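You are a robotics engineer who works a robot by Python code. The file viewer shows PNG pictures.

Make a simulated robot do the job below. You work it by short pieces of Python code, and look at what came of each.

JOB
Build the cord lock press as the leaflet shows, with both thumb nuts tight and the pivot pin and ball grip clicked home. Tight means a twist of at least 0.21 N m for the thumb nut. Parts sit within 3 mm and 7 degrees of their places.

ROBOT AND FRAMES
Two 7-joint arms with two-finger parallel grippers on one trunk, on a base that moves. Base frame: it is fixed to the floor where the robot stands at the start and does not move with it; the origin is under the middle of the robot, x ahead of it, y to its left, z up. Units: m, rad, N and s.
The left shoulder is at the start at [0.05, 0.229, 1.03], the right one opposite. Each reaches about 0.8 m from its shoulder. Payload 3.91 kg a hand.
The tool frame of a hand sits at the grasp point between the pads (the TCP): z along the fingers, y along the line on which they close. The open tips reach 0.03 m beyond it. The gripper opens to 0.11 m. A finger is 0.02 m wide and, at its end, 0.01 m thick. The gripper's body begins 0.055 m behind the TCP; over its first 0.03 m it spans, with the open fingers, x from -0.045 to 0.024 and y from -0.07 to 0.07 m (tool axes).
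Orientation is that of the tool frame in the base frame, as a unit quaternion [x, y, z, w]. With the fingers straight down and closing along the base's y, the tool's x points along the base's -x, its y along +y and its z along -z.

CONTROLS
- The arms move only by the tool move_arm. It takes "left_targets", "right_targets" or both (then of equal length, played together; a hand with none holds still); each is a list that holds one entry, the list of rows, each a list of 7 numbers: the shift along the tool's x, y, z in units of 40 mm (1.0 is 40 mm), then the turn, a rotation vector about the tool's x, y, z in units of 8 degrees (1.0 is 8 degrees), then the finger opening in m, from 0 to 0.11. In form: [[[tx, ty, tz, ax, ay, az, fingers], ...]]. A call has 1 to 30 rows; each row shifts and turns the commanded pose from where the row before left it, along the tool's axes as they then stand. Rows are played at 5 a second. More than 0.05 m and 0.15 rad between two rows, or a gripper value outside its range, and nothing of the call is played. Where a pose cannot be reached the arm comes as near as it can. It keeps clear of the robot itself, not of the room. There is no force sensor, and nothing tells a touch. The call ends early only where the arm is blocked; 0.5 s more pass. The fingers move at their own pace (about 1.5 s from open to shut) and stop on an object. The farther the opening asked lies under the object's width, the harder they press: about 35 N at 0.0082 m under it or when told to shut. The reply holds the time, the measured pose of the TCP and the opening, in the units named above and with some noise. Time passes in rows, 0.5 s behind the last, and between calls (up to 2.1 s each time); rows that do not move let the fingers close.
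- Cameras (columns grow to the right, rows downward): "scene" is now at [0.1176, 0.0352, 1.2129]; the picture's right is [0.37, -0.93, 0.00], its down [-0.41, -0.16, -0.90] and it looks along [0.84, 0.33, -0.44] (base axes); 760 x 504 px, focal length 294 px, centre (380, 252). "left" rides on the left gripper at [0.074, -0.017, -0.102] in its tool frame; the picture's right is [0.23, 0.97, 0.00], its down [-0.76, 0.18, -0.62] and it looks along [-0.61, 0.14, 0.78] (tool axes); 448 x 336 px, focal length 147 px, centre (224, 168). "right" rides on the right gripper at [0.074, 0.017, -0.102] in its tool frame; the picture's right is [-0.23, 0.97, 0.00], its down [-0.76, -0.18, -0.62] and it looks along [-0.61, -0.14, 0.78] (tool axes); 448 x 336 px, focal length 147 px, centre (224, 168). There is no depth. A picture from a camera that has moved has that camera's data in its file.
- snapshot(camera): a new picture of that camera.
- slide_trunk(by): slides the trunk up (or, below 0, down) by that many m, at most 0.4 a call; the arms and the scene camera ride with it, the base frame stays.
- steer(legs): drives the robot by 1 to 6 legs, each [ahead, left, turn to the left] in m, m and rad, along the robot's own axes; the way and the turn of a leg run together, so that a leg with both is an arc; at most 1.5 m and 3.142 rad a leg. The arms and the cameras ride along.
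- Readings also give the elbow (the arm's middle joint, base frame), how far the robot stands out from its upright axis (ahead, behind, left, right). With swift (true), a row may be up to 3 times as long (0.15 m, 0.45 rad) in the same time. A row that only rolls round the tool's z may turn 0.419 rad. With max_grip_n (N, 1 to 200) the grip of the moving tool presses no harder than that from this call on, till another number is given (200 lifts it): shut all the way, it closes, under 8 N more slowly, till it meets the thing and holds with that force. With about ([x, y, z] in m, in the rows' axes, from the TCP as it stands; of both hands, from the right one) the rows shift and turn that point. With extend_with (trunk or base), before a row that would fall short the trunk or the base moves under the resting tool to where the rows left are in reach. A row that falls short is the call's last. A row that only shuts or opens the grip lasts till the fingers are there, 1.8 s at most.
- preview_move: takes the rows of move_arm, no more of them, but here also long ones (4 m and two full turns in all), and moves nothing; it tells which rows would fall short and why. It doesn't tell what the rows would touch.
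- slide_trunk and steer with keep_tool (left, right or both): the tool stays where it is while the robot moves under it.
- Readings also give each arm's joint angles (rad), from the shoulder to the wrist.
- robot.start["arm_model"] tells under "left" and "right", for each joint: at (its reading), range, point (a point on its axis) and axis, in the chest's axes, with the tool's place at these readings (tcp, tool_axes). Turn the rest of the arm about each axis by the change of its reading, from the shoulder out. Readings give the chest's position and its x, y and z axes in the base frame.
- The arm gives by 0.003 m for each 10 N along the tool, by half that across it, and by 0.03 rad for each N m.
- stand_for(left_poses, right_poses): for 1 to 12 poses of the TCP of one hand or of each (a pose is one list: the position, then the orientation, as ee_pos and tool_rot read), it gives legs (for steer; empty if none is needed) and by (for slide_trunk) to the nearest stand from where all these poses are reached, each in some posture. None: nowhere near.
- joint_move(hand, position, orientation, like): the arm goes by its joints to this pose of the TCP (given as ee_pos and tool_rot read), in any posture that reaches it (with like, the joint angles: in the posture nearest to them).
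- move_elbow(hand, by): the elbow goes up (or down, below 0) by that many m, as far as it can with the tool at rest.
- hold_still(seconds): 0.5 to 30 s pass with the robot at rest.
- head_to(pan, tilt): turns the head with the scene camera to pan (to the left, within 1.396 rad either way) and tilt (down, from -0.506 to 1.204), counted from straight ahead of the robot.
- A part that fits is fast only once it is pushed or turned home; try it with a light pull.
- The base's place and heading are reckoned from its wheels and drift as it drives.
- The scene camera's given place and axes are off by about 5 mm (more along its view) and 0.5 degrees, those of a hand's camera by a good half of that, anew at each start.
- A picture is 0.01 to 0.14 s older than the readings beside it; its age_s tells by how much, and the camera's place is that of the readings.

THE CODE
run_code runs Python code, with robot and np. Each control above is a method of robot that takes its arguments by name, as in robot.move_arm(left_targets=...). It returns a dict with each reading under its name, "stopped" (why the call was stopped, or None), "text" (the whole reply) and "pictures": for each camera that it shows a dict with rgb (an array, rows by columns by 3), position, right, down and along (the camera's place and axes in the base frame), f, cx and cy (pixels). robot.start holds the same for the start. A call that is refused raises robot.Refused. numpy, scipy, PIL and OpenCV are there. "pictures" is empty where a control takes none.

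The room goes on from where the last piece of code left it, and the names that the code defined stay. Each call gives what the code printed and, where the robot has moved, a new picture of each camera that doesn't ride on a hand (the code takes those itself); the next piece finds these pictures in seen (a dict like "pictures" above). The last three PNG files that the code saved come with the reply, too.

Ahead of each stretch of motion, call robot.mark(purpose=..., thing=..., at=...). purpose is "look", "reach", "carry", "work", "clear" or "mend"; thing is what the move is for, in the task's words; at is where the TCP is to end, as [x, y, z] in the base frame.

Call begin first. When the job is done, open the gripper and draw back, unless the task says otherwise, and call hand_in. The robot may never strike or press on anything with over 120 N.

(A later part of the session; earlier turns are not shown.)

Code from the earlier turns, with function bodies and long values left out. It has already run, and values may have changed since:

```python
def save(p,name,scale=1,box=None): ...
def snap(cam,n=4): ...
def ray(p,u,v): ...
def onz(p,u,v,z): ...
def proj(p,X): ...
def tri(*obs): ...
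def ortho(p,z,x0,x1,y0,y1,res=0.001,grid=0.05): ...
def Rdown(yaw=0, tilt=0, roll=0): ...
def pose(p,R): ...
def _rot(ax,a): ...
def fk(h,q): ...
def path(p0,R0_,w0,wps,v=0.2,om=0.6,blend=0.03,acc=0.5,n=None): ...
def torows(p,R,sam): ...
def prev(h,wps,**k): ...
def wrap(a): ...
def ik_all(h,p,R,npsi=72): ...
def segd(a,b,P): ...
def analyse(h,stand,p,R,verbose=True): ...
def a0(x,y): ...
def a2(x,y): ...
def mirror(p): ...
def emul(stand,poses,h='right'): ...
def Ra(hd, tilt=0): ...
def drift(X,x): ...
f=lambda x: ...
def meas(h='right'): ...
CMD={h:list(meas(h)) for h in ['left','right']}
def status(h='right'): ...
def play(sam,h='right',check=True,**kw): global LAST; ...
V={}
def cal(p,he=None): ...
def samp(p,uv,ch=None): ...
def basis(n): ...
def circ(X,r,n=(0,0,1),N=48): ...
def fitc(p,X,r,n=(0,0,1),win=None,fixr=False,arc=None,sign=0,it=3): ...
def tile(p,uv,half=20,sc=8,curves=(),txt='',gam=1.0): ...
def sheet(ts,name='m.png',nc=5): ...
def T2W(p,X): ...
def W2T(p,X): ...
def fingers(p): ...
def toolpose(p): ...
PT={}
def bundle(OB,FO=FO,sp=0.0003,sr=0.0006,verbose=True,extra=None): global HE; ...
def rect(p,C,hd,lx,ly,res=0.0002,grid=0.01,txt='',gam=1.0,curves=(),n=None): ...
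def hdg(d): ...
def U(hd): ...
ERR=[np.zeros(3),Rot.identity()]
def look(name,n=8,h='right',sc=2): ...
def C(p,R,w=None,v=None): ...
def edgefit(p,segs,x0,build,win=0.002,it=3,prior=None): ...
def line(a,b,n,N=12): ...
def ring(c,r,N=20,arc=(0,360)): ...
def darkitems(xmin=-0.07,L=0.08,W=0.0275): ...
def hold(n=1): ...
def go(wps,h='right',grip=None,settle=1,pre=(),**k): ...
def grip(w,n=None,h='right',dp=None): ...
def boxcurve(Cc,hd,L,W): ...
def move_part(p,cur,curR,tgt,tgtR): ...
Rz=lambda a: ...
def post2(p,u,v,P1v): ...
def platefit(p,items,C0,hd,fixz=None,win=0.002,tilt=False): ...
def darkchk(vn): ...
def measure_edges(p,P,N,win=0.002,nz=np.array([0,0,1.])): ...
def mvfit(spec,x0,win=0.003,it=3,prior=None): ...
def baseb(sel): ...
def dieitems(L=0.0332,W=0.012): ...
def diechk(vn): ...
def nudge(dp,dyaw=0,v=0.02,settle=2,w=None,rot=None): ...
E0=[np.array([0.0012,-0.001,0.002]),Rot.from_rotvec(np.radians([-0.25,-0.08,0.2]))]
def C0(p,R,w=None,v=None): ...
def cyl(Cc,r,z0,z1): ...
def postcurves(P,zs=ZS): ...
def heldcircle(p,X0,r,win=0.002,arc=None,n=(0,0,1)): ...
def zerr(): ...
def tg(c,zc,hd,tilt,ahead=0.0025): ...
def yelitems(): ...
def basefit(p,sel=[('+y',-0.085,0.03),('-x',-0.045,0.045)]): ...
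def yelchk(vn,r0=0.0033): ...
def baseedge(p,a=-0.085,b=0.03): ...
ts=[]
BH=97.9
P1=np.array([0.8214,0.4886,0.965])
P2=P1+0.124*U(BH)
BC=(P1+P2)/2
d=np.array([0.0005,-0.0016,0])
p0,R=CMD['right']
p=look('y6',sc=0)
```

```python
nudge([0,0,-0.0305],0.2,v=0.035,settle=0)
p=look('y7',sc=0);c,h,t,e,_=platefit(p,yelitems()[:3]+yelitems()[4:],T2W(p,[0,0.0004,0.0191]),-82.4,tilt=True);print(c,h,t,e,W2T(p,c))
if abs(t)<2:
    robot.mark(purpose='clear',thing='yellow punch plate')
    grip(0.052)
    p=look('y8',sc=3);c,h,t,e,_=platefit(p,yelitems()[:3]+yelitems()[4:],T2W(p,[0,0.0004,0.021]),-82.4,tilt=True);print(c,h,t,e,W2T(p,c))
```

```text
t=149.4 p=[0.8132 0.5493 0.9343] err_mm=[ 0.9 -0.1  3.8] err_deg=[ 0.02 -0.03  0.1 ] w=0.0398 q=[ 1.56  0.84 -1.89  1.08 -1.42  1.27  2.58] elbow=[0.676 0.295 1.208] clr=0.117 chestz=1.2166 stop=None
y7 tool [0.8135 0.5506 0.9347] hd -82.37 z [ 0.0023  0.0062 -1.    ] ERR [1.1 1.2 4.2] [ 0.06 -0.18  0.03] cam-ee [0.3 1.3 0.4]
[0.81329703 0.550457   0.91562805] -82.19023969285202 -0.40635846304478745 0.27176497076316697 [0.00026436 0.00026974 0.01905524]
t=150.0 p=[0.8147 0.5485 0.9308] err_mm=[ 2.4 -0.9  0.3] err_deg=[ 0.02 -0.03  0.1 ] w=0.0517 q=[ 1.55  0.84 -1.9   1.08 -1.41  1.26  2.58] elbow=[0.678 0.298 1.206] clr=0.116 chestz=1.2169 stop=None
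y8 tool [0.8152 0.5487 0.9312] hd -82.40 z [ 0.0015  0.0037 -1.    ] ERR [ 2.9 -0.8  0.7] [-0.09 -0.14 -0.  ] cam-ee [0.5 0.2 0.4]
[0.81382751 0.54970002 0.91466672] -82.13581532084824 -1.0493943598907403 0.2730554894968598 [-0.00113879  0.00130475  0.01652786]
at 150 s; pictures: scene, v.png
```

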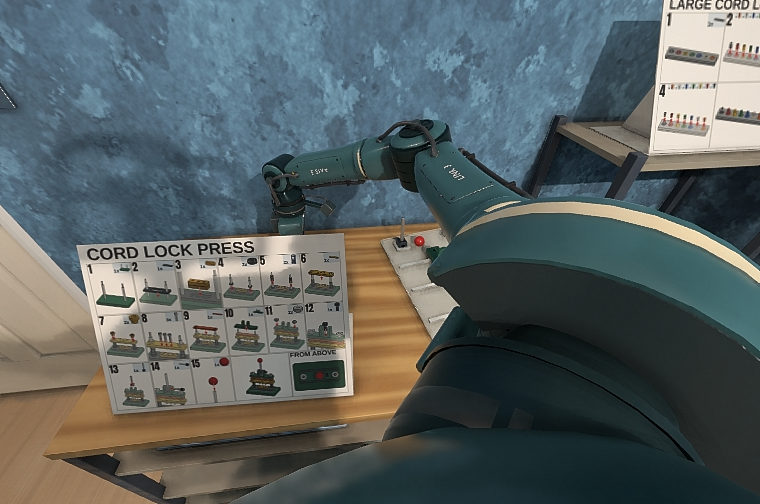

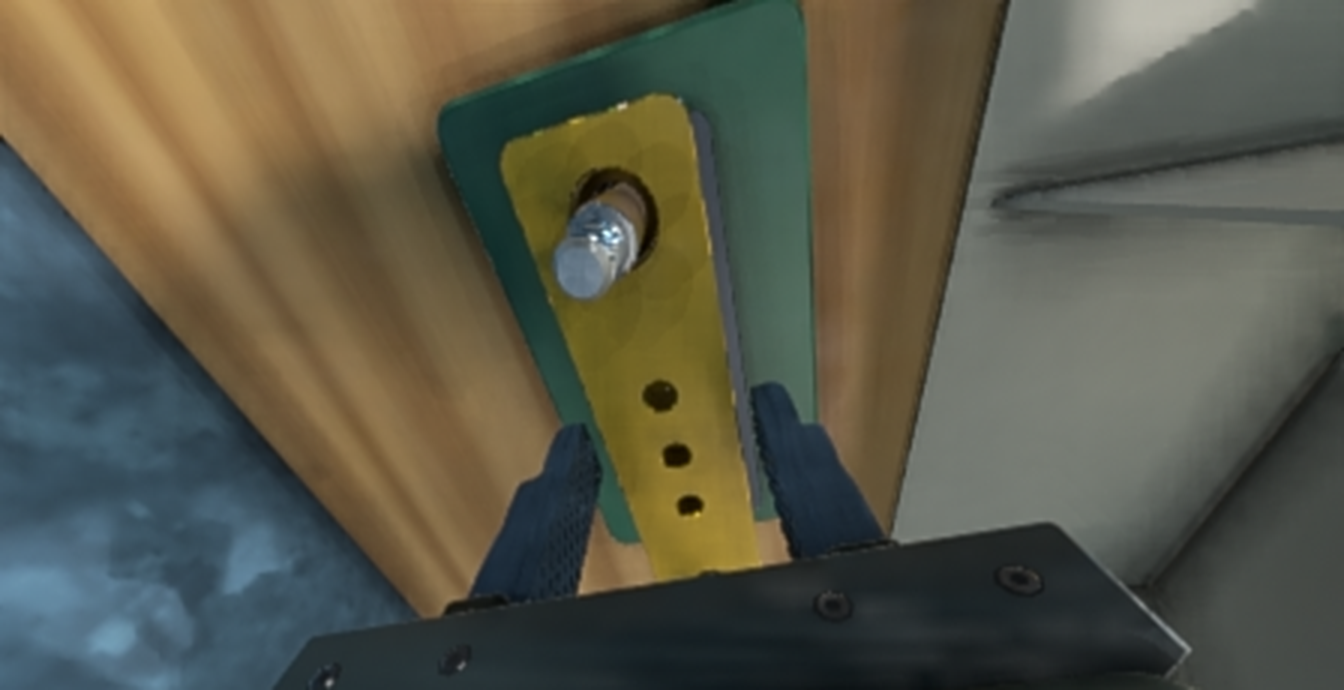

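```python
ZY=0.9148
B1=PT['bushN'].copy();B1[2]=0.8445
robot.mark(purpose='reach',thing='first brass bush',at=[B1[0],B1[1],0.8675])
p0,R=CMD['right']
go([([p0[0],p0[1],1.025],R,None,0.15),([0.81,0.37,1.02],Ra(-78),0.045),C0([0.69,0.02,0.98],Ra(-62),0.04),C0([B1[0],B1[1],0.95],Ra(-60),0.038),C0([B1[0],B1[1],0.91],Ra(-60),0.038,0.08)],blend=0.035,settle=2,v=0.22)
p=look('g1',sc=3)
X,r_,e=fitc(p,B1,0.0065,win=0.003);print(X,r_,e)
```

```text
t=154.8 p=[ 0.6636 -0.0155  0.9119] err_mm=[0.4 0.8 3.9] err_deg=[-0.13  0.12  0.36] w=0.0381 q=[ 1.65  2.53 -1.92  1.79 -1.7   1.29  1.26] elbow=[ 0.379 -0.061  1.188] clr=0.444 chestz=1.2140 stop=None
g1 tool [ 0.6636 -0.0165  0.9113] hd -59.85 z [-0.001   0.0032 -1.    ] ERR [ 0.5 -0.2  3.3] [-0.06 -0.02  0.35] cam-ee [ 0.  -1.  -0.6]
[ 0.66485816 -0.01907051  0.8445    ] 0.006412734199103365 0.1564846309863319
at 155 s; pictures: scene, v.png
```

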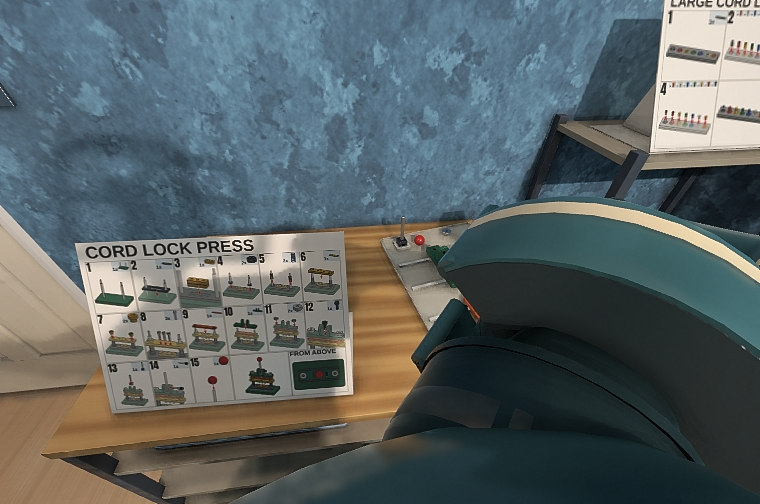

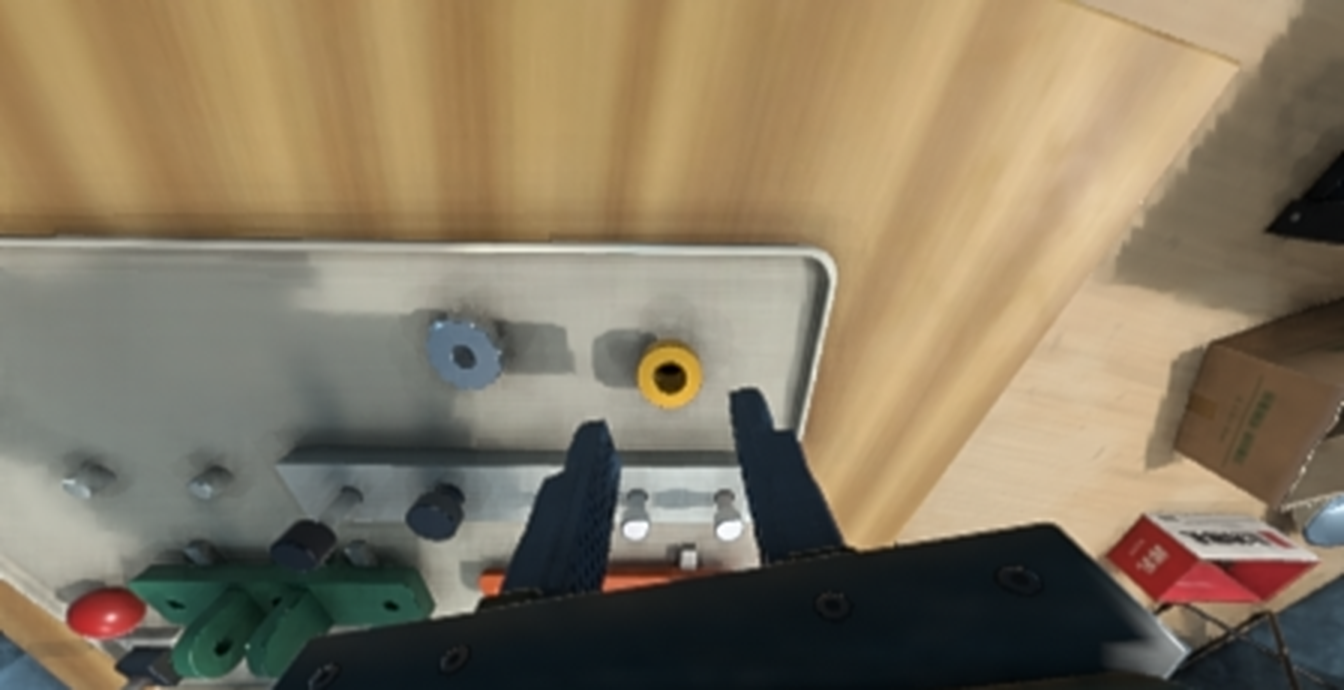

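```python
ERR[0]=np.array([0.0008,-0.0004,0.0028])
go([C([0.6646,-0.0185,0.8675],Ra(-60),None,0.05)],settle=1)
p=look('g2',sc=0);X,r_,e=fitc(p,X,0.0064,win=0.002);rel=W2T(p,X);print(X,r_,e,(rel*1000).round(1))
if np.abs(rel[:2]).max()<0.0035:
    grip(0.013)
    RT=rel.copy();RT[1]=0.0004
    robot.mark(purpose='carry',thing='first brass bush onto the far post',at=[P2[0],P2[1],0.946])
    p0=CMD['right'][0];Rp=Ra(-30);g=np.r_[P2[:2],0.965+0.018+0.024]-Rp.apply(RT)-[0,-0.001,0.002]
    go([(p0+[0,0,0.08],None,None,0.15),([0.80,0.27,1.04],Ra(-50)),([0.815,0.5,1.055],Ra(-35)),(g+[0,0,0.02],E0[1].inv()*Rp),(g,E0[1].inv()*Rp,None,0.05)],blend=0.04,settle=2,v=0.22)
    p=look('g3',sc=3)
    X,r_,e=fitc(p,T2W(p,RT),0.0064,win=0.002);print('hole',X,r_,e,(W2T(p,X)*1000).round(1))
    sheet([tile(p,(224,128),34,10,postcurves(P2)[:2]+cyl(X,0.0125,X[2]-0.008,X[2])+[circ(X-[0,0,0.018],0.009)],'P2',0.7),tile(p,(224,128),34,10,[],'P2',0.7)],nc=3)
```

```text
t=156.2 p=[ 0.6662 -0.0179  0.8666] err_mm=[2.4 0.2 1.9] err_deg=[0.05 0.17 0.51] w=0.0381 q=[ 1.58  2.43 -2.1   1.71 -1.66  1.06  1.27] elbow=[ 0.406 -0.057  1.206] clr=0.445 chestz=1.2179 stop=None
g2 tool [ 0.6639 -0.0162  0.8679] hd -59.78 z [-0.0013  0.0023 -1.    ] ERR [0.1 1.9 3.2] [0.07 0.05 0.57] cam-ee [-2.3  1.7  1.3]
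[ 0.66412389 -0.01609785  0.8445    ] 0.006567821626133745 0.18294931625188965 [ 0.1 -0.2 23.4]
t=157.4 p=[ 0.6666 -0.0182  0.8682] err_mm=[ 2.8 -0.1  3.5] err_deg=[ 0.15  0.12 -0.06] w=0.0248 q=[ 1.58  2.43 -2.1   1.71 -1.66  1.06  1.28] elbow=[ 0.406 -0.058  1.205] clr=0.446 chestz=1.2178 stop=None
t=162.3 p=[0.8039 0.6139 1.0289] err_mm=[-0.6  1.1  0.5] err_deg=[-0.41  0.2  -0.07] w=0.0248 q=[ 1.44  0.65 -1.25  0.89 -1.8   1.69  1.67] elbow=[0.667 0.355 1.189] clr=0.119 chestz=1.2165 stop=None
g3 tool [0.8044 0.613  1.0298] hd -30.32 z [-0.0024 -0.0021 -1.    ] ERR [-0.1  0.2  1.4] [-0.37  0.06 -0.12] cam-ee [ 0.5 -0.9  0.9]
hole [0.80463389 0.61233223 1.00642738] 0.0066337484402343916 0.1863856011655918 [ 0.5  0.4 23.4]
at 162 s; pictures: scene, v.png, m.png
```

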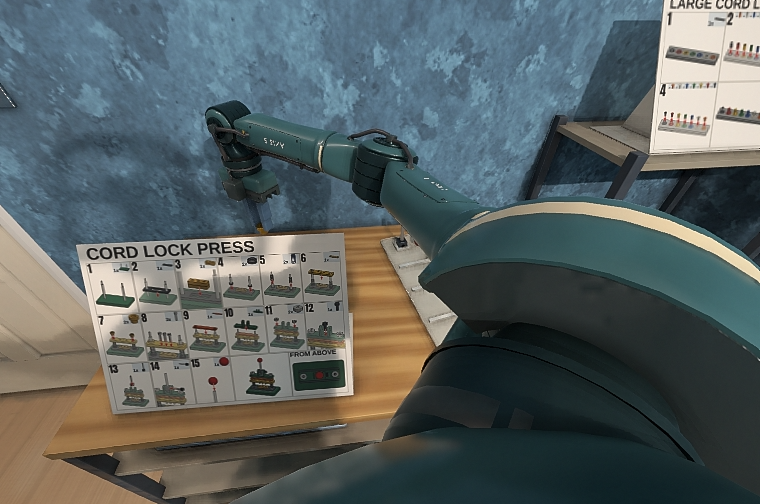

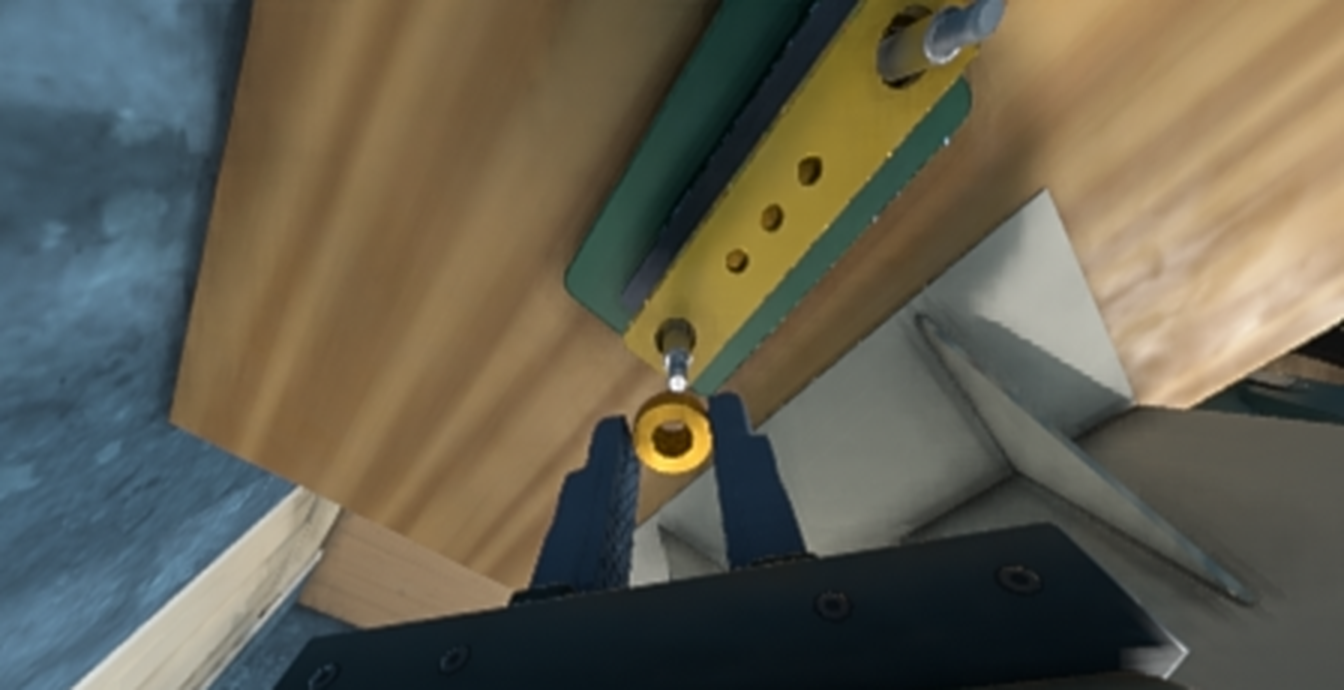

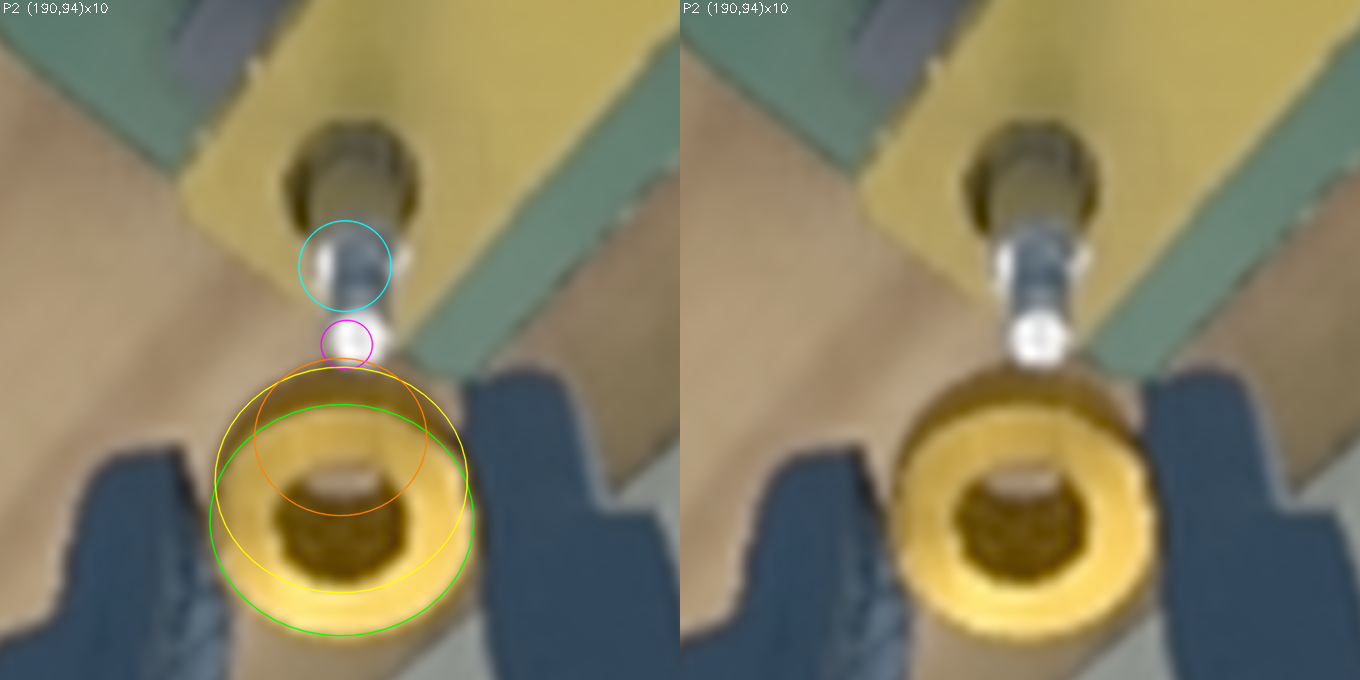

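```python
LAST=robot.move_elbow(hand='right',by=0.06);status()
RT=W2T(p,X)
p=look('g4',sc=0);X=T2W(p,RT);Xs,r_,e=fitc(p,onz(p,225.9,128,0.965),0.0033,win=0.0015);d=(Xs-X)*0.8;d[2]=0;print(Xs,r_,e,d*1000)
p0,R=CMD['right']
go([(p0+d+[0,0,-0.015],R,None,0.04),(p0+d+[0,0,-0.043],R,None,0.025)],settle=2,blend=0.004)
p=look('g5',sc=0);X=T2W(p,RT);print(X)
Xs,r_,e=fitc(p,np.r_[X[:2],0.965],0.0035,win=0.0015);print('stud',Xs,r_,e,(Xs-X)*1000)
sheet([tile(p,(224,146),20,16,[circ(Xs,0.003),circ(np.r_[X[:2],P2[2]],0.003),circ(X,0.0125),circ(X,0.0066)],'P2',0.7),tile(p,(224,146),20,16,[],'P2',0.7)],nc=3)
```

```text
t=163.7 p=[0.8042 0.6154 1.0293] err_mm=[-0.3  2.6  0.9] err_deg=[-0.14 -0.11  0.18] w=0.0248 q=[ 1.73  0.64 -1.92  0.9  -1.31  1.45  1.66] elbow=[0.662 0.35  1.251] clr=0.165 chestz=1.2169 stop=None
g4 tool [0.8043 0.6159 1.0302] hd -29.97 z [ 6.0e-04  2.8e-03 -1.0e+00] ERR [-0.2  3.1  1.8] [-0.09 -0.11  0.23] cam-ee [0.1 0.5 0.9]
[0.80430299 0.61196627 0.965     ] 0.0030246330550197497 0.15177212033517765 [-0.22610368 -2.66780449  0.        ]
t=165.8 p=[0.8043 0.6097 0.9856] err_mm=[ 0.  -0.4  0.2] err_deg=[-0.14 -0.11  0.18] w=0.0248 q=[ 1.65  0.66 -1.93  0.91 -1.33  1.37  1.66] elbow=[0.664 0.348 1.233] clr=0.140 chestz=1.2168 stop=None
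g5 tool [0.8047 0.609  0.9868] hd -30.01 z [-1.e-04 -9.e-04 -1.e+00] ERR [ 0.4 -1.1  1.4] [-0.3  -0.07  0.19] cam-ee [ 0.4 -0.7  1.2]
[0.80493592 0.6083845  0.9633667 ]
stud [0.80404464 0.61057381 0.965     ] 0.0030487005128424804 0.12346171810475068 [-0.89127872  2.189313    1.63329747]
at 166 s; pictures: scene, m.png
```

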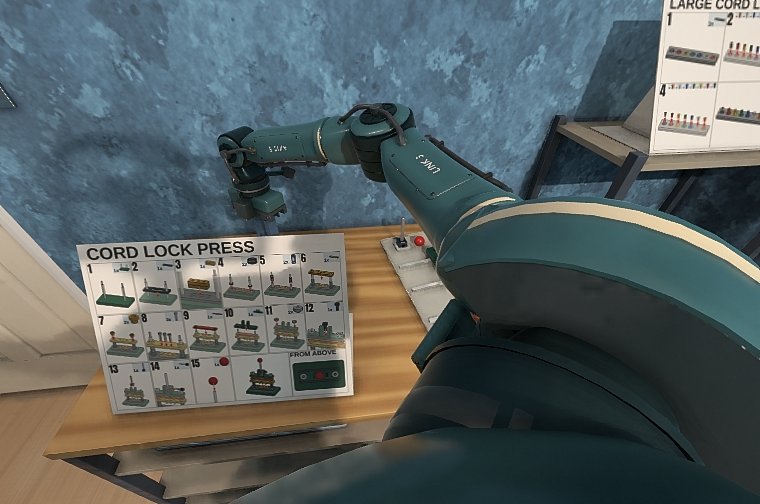

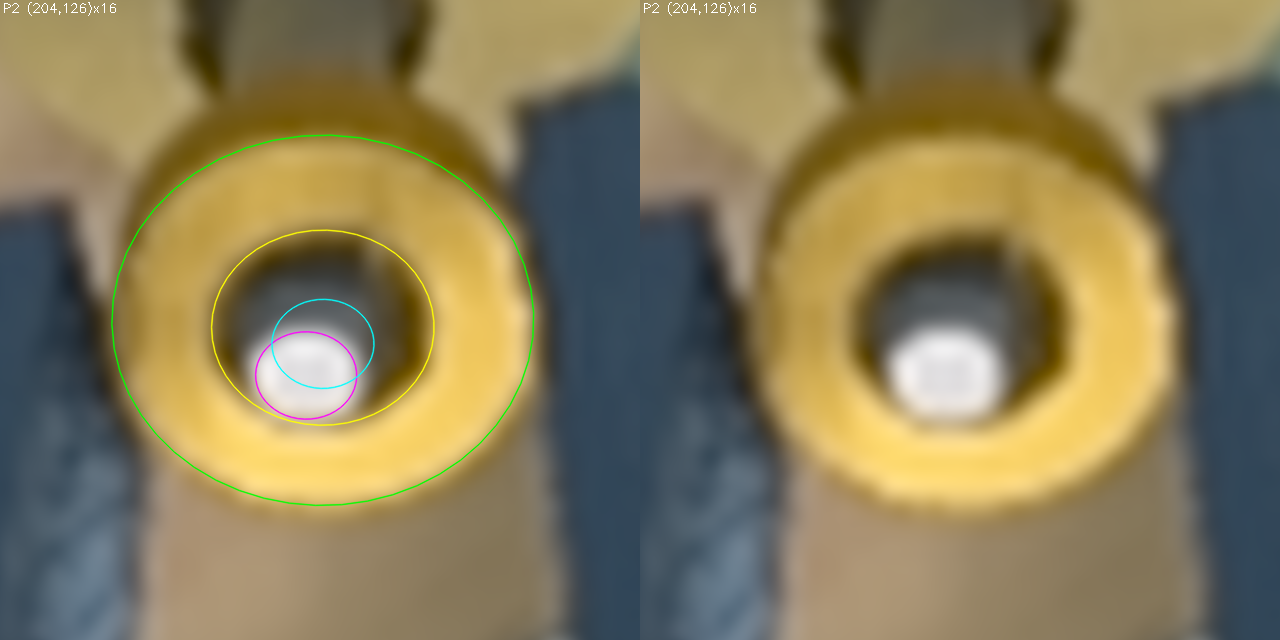

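```python
def studchk(vn,r0=0.0033,zs=0.965):
    p=look(vn,sc=0);X=T2W(p,RT)
    Xs,r_,e=fitc(p,np.r_[X[:2],zs],r0,win=0.0015);Xs,r_,e=fitc(p,Xs,r0,win=0.001);print('part',X.round(4),'stud',Xs.round(4),round(r_*1000,1),round(e,2),'off',((Xs-X)*1000).round(1))
    sheet([tile(p,proj(p,X),20,14,[circ(Xs,0.003),circ(np.r_[X[:2],zs],0.003),circ(X,0.0125),circ(X,0.0066)],vn,0.7),tile(p,proj(p,X),20,14,[],vn,0.7)],nc=3)
    return p,X,Xs
nudge([-0.0006,0.0014,-0.004],v=0.012,settle=2)
p,X,Xs=studchk('g6')
```

```text
t=166.7 p=[0.8053 0.6116 0.9822] err_mm=[1.6 0.1 0.8] err_deg=[-0.25 -0.08  0.18] w=0.0248 q=[ 1.64  0.65 -1.93  0.89 -1.32  1.37  1.66] elbow=[0.662 0.354 1.226] clr=0.135 chestz=1.2168 stop=None
g6 tool [0.8054 0.6121 0.9833] hd -30.02 z [-5.0e-04 -1.8e-03 -1.0e+00] ERR [1.7 0.5 1.9] [-0.35 -0.05  0.18] cam-ee [0.1 0.5 1.1]
part [0.8056 0.6114 0.9599] stud [0.8043 0.6121 0.965 ] 3.1 0.1 off [-1.3  0.7  5.1]
at 167 s; pictures: scene, m.png
```

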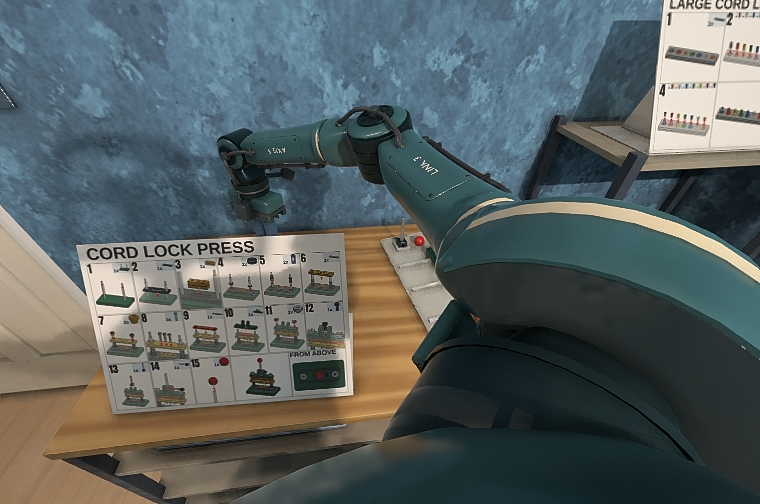

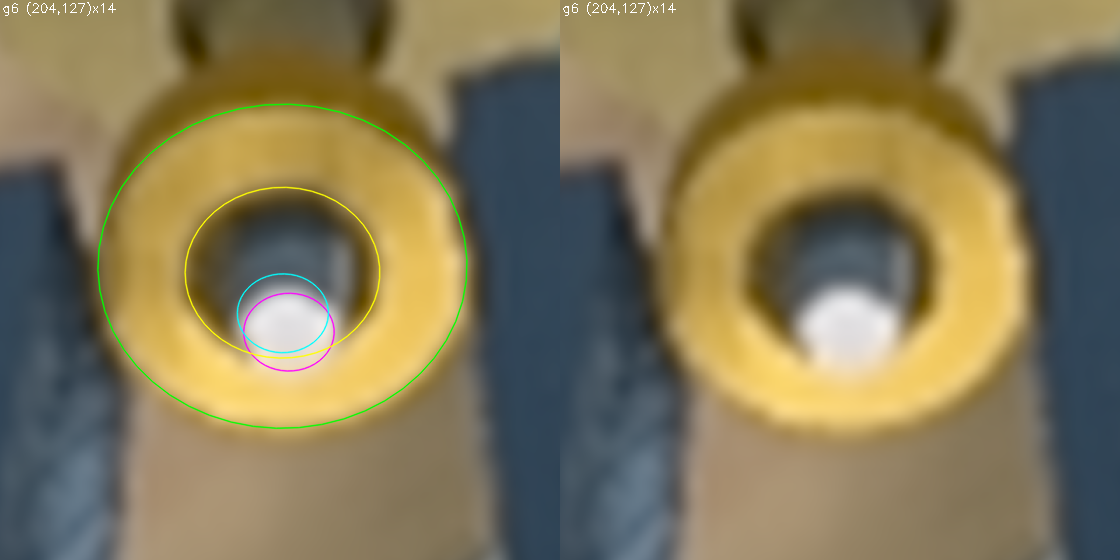

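```python
p0,R=CMD['right'];d=np.array([-0.0008,0.0005,0])
go([(p0+d+[0,0,-0.001],R,None,0.008),(p0+d+[0,0,-0.009],R,None,0.012)],settle=0,blend=0.0005)
p,X,Xs=studchk('g7')
Xo,ro,e=fitc(p,X,0.0125,win=0.0015,arc=(100,200),fixr=True);print((W2T(p,Xo)*1000).round(1))
```

```text
t=168.0 p=[0.8042 0.6116 0.9746] err_mm=[ 1.3 -0.4  2.2] err_deg=[-0.34 -0.41  0.18] w=0.0248 q=[ 1.63  0.65 -1.93  0.9  -1.33  1.35  1.67] elbow=[0.665 0.352 1.223] clr=0.130 chestz=1.2168 stop=None
g7 tool [0.8047 0.6116 0.9748] hd -30.11 z [ 5.2e-03  7.0e-04 -1.0e+00] ERR [ 1.8 -0.4  2.5] [-0.21 -0.38  0.09] cam-ee [ 0.5 -0.   0.2]
part [0.8051 0.611  0.9515] stud [0.8047 0.6117 0.965 ] 3.0 0.14 off [-0.4  0.7 13.5]
[ 0.7  0.5 23.4]
at 168 s; pictures: scene, m.png
```

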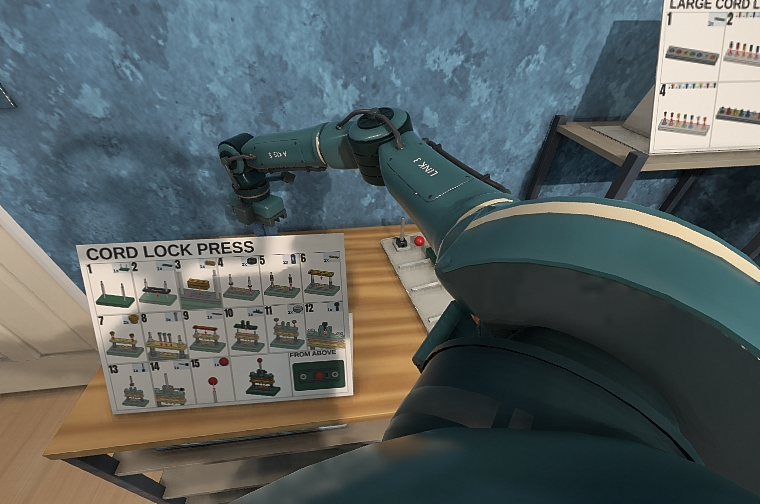

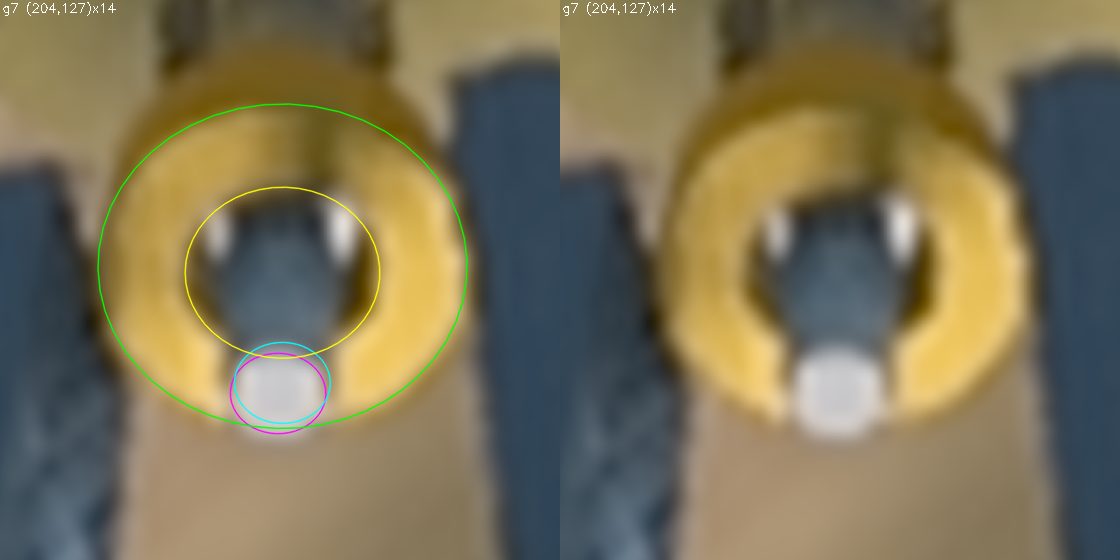

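```python
p0,R=CMD['right']
go([(p0+[-0.0003,0.0002,-0.016],R,None,0.03),(p0+[-0.0003,0.0002,-0.0235],R,None,0.012)],settle=0)
if zerr()<3.8:
    nudge([0,0,-0.0055],v=0.012,settle=0)
p=look('g8',sc=0);X=T2W(p,RT);print(X)
sheet([tile(p,proj(p,X),40,8,[circ(X,0.0125),circ(np.r_[X[:2],ZY],0.0125)],'',0.7),tile(p,proj(p,X),40,8,[],'',0.7)])
```

```text
t=169.6 p=[0.8044 0.6113 0.9497] err_mm=[ 1.8 -0.9  0.8] err_deg=[-0.34 -0.41  0.18] w=0.0248 q=[ 1.58  0.63 -1.93  0.87 -1.34  1.31  1.66] elbow=[0.662 0.355 1.211] clr=0.115 chestz=1.2168 stop=None
t=170.5 p=[0.8041 0.6109 0.9494] err_mm=[ 1.5 -1.3  6. ] err_deg=[-0.42 -0.27  0.07] w=0.0248 q=[ 1.58  0.63 -1.93  0.86 -1.34  1.31  1.65] elbow=[0.662 0.359 1.213] clr=0.116 chestz=1.2176 stop=None
g8 tool [0.8045 0.6116 0.9492] hd -30.22 z [ 3.9e-03 -8.0e-04 -1.0e+00] ERR [ 1.9 -0.6  5.8] [-0.3  -0.3  -0.02] cam-ee [ 0.4  0.7 -0.2]
[0.80482683 0.61098363 0.92584676]
at 171 s; pictures: scene, m.png
```

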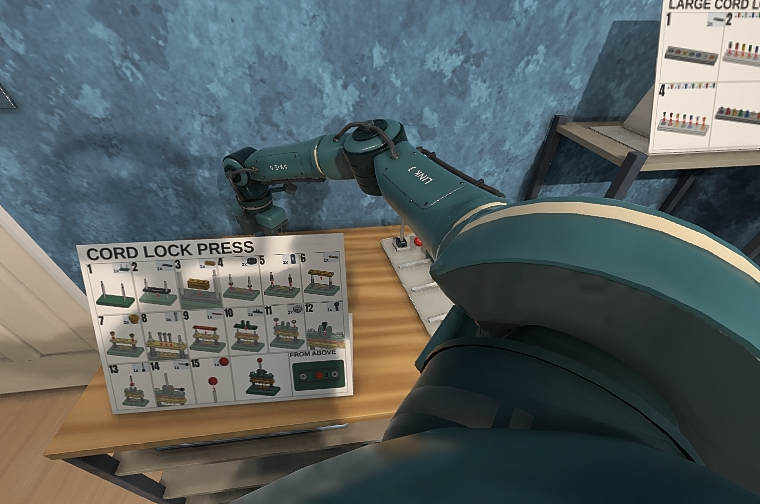

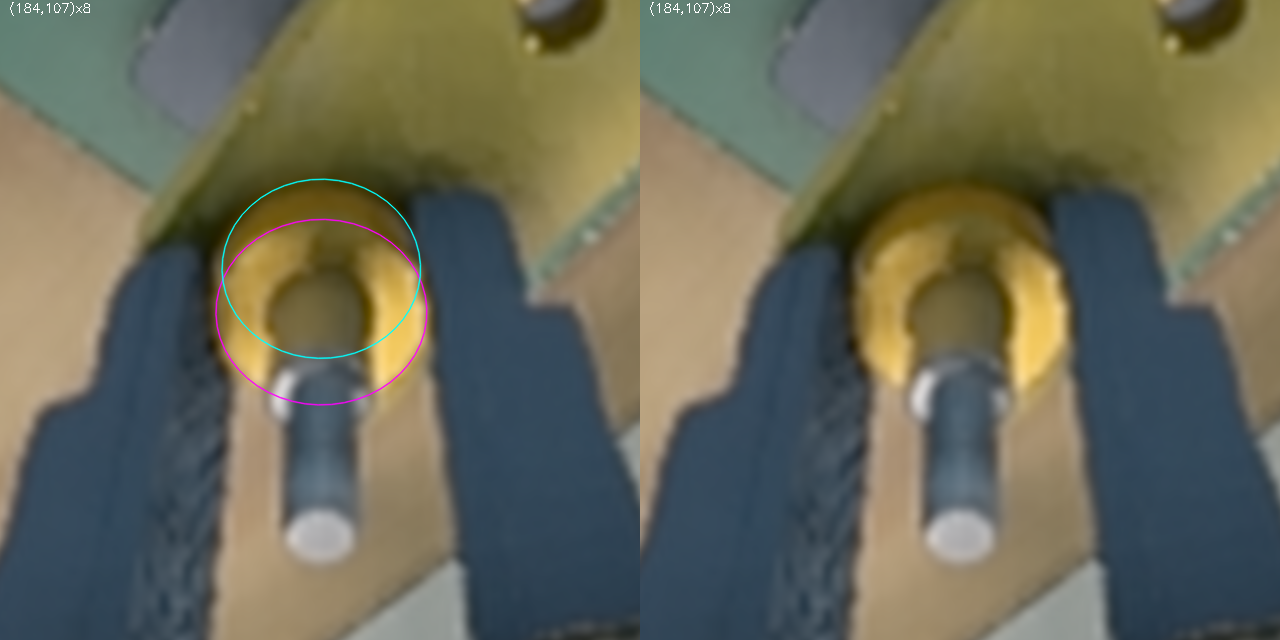

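```python
robot.mark(purpose='clear',thing='first brass bush')
grip(0.038,dp=[0,0,0.003])
p=look('g9',sc=3)
def yel3(): return [ring([d,0,0],0.0045,16) for d in (-0.02,0,0.02)]+[line([-0.05,0.02,0],[0.05,0.02,0],[0,1,0],16),line([-0.04,-0.02,0],[0.05,-0.02,0],[0,-1,0],16)]
for vn in ['g3','g4','g5','g6','g7','g8','g9']:
    q=cal(V[vn]);c,h,t,e,_=platefit(q,yel3()[:3],np.r_[BC[:2],ZY],-82.1,win=0.002);print(vn,c.round(4),round(h,2),round(e,2),(c-U(h)*0.062).round(4))
Xo,ro,e=fitc(p,np.r_[P2[:2],0.9255],0.0125,win=0.002,arc=(-110,50));print(Xo,ro,e)
sheet([tile(p,proj(p,Xo),40,8,[circ(Xo,0.0125),circ(np.r_[Xo[:2],ZY],0.0125),boxcurve(c,h,0.08,0.02)],'',0.7),tile(p,proj(p,Xo),40,8,[],'',0.7)])
```

```text
t=171.5 p=[0.8014 0.613  0.9464] err_mm=[-1.2  0.8  0. ] err_deg=[-0.3   0.17  0.18] w=0.0380 q=[ 1.57  0.63 -1.93  0.87 -1.33  1.31  1.66] elbow=[0.659 0.358 1.211] clr=0.113 chestz=1.2169 stop=None
g9 tool [0.8015 0.6132 0.9476] hd -30.14 z [-0.0026 -0.0018 -1.    ] ERR [-1.   0.9  1.2] [-0.35  0.07  0.06] cam-ee [0.1 0.2 1.2]
g3 [0.8136 0.5478 0.9164] -82.49 0.2 [0.8055 0.6092 0.9164]
g4 [0.8142 0.55   0.9159] -82.03 0.2 [0.8056 0.6114 0.9159]
g5 [0.8135 0.5483 0.9159] -82.07 0.17 [0.8049 0.6097 0.9159]
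g6 [0.8144 0.5499 0.9176] -82.35 0.26 [0.8062 0.6114 0.9176]
g7 [0.8143 0.5498 0.9162] -82.0 0.22 [0.8057 0.6112 0.9162]
g8 [0.8128 0.5499 0.9143] -81.96 0.4 [0.8041 0.6113 0.9143]
g9 [0.8132 0.5499 0.9157] -81.6 0.4 [0.8042 0.6112 0.9157]
[0.80502015 0.61110352 0.9255    ] 0.012249687827795282 0.18349390891201026
at 172 s; pictures: scene, v.png, m.png
```

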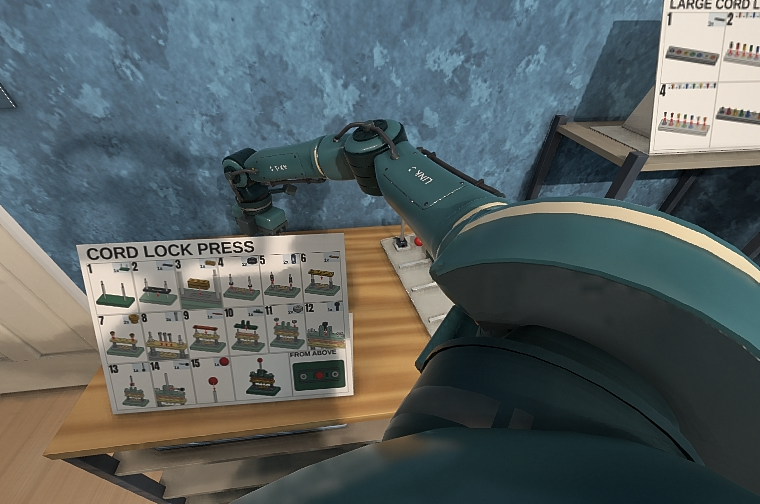

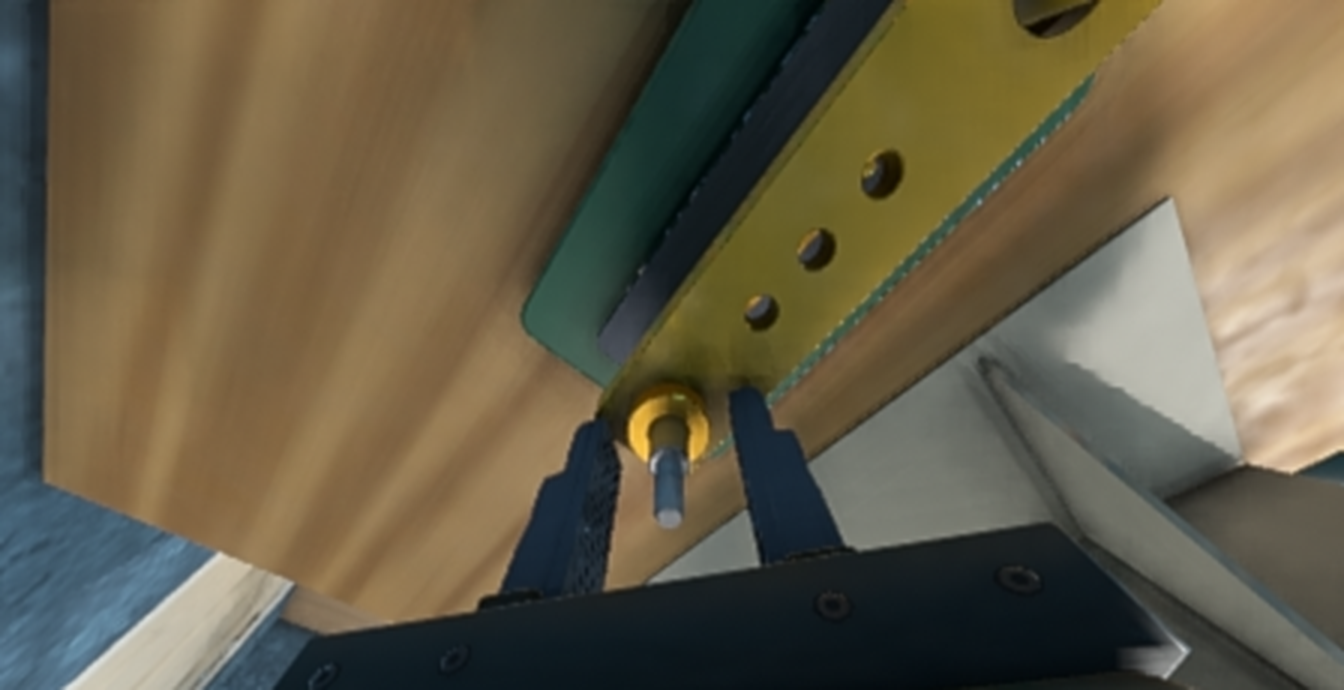

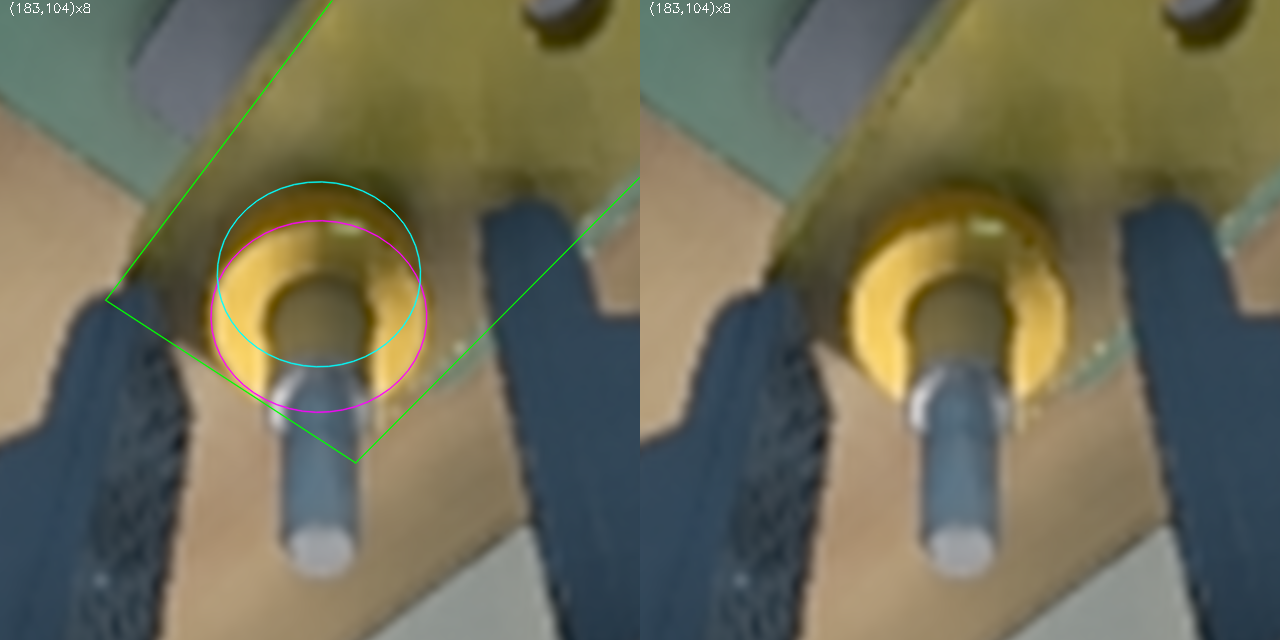

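```python
ZY=0.9157
B2=PT['bushF'].copy();B2[2]=0.8445
g,Rg=tg(B2,0.8375,-8,32)
robot.mark(purpose='reach',thing='second brass bush',at=list(g))
p0,R=CMD['right'];E1=np.array([0.003,-0.0005,0.0025])
go([([p0[0],p0[1],1.03],R,None,0.15),([0.84,0.40,1.04],Ra(-20,12)),(g-E1+[-0.03,0.04,0.12],Ra(-9,30)),(g-E1+[0,0,0.03],E0[1].inv()*Rg,0.038,0.08)],blend=0.035,settle=2)
p=look('h1',sc=0)
X,r_,e=fitc(p,B2,0.0125,win=0.003);print(X,r_,e)
t0=tile(p,(224,130),70,4,[circ(X,r_)])
ok=np.linalg.norm(X-B2)<0.004 and e<0.6 and abs(r_-0.0125)<0.001
if ok:
    ERR[0]=0.5*(ERR[0]+E1);g,Rg=tg(X,0.8375,-8,32)
    go([C(g,Rg,None,0.04)],settle=1)
    p=look('h2',sc=0);X,r_,e=fitc(p,X,0.0125,win=0.002);rel=(Rz(8).apply(X-T2W(p,[-0.0095,0,0.0297]))*1000).round(1);print(X,r_,e,'rel corner',rel)
    sheet([t0,tile(p,(224,150),35,8,[circ(X,r_)],'',0.7)])
else: sheet([t0])
```

```text
t=176.8 p=[0.9554 0.0855 0.8976] err_mm=[ 1.1 -2.7  2.4] err_deg=[-0.15 -0.09  0.36] w=0.0380 q=[ 1.95  1.76 -2.4   1.16 -1.84  0.65  0.71] elbow=[0.592 0.034 1.19 ] clr=0.366 chestz=1.2169 stop=None
h1 tool [0.9556 0.0884 0.8976] hd -8.08 z [ 0.524  -0.0695 -0.8489] ERR [1.3 0.3 2.3] [-0.   -0.02  0.27] cam-ee [ 0.2  2.9 -0. ]
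[0.96790021 0.08770159 0.8445    ] 0.012738950710679537 0.21247167092737723
t=178.0 p=[0.9579 0.0883 0.8693] err_mm=[ 2.2 -0.9  4. ] err_deg=[0.03 0.08 0.28] w=0.0380 q=[ 1.78  1.65 -2.47  1.09 -1.68  0.48  0.75] elbow=[0.612 0.057 1.199] clr=0.357 chestz=1.2156 stop=None
h2 tool [0.9576 0.0888 0.8696] hd -8.11 z [ 0.5244 -0.0708 -0.8485] ERR [ 2.  -0.4  4.3] [ 0.19 -0.    0.27] cam-ee [-0.3  0.5  0.3]
[0.9679635  0.08677014 0.8445    ] 0.012650583210989679 0.2063064425064667 rel corner [ 2.9 -0.7  5.1]
at 178 s; pictures: scene, m.png
```

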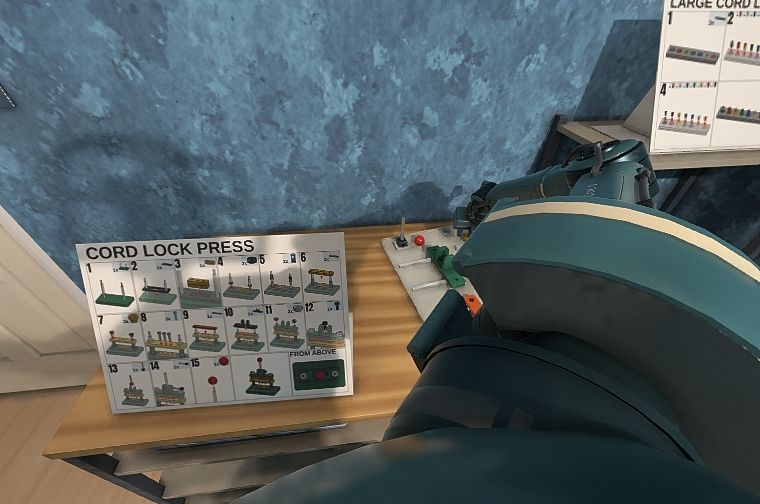

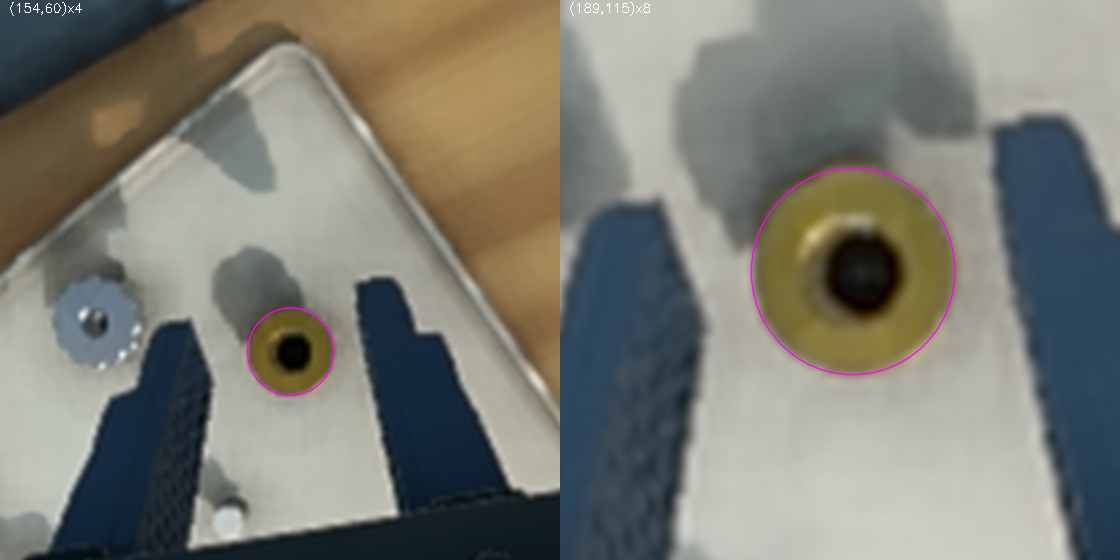

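```python
RT=W2T(p,X+[0,0,0.002]);RT[1]=0.0004
grip(0.013,dp=[0,0,-0.002])
Rp=Ra(72,32);g=np.r_[P1[:2],0.965+0.017+0.007]-Rp.apply(RT)
robot.mark(purpose='carry',thing='second brass bush onto the near post',at=list(g-[0,0,0.065]))
p0=CMD['right'][0];E2=np.array([0.0006,-0.0005,0.002])
go([(p0+[0,0,0.11],None,None,0.15),([0.87,0.27,1.04],Ra(35,32)),(g-E2+[0,-0.03,0.04],Ra(70,32)),(g-E2+[0,0,0.025],E0[1].inv()*Rp),(g-E2,E0[1].inv()*Rp,None,0.04)],blend=0.04,settle=2,om=0.7)
p=look('h3',sc=3);X,r_,e=fitc(p,T2W(p,RT),0.0064,win=0.0015);print(X,r_,e,W2T(p,X),RT)
sheet([tile(p,(226,150),20,16,[circ(P1,0.003),circ(np.r_[X[:2],P1[2]],0.003),circ(X,0.0125),circ(X,0.0066)],'P1',0.7),tile(p,(226,150),20,16,[],'P1',0.7)],nc=3)
```

```text
t=178.9 p=[0.9578 0.0898 0.8678] err_mm=[2.1 0.6 4.5] err_deg=[-0.45  0.01  0.26] w=0.0248 q=[ 1.76  1.64 -2.48  1.08 -1.68  0.47  0.77] elbow=[0.617 0.06  1.197] clr=0.355 chestz=1.2156 stop=None
t=183.2 p=[0.8172 0.4794 1.0096] err_mm=[ 0.   0.2 -0.5] err_deg=[-0.26 -0.07  0.18] w=0.0248 q=[ 1.52  1.43 -1.66  1.67 -1.53  0.88 -0.11] elbow=[0.651 0.118 1.214] clr=0.157 chestz=1.2168 stop=None
h3 tool [0.8177 0.4794 1.0103] hd 71.89 z [ 0.1624  0.503  -0.8489] ERR [0.6 0.2 0.2] [-0.31  0.04  0.15] cam-ee [ 0.5 -0.   0.7]
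[0.82113295 0.48916301 0.98717221] 0.0067245175717555615 0.3090768198531478 [-0.00343414  0.00026024  0.02511655] [-0.0033103   0.0004      0.02519339]
at 183 s; pictures: scene, v.png, m.png
```

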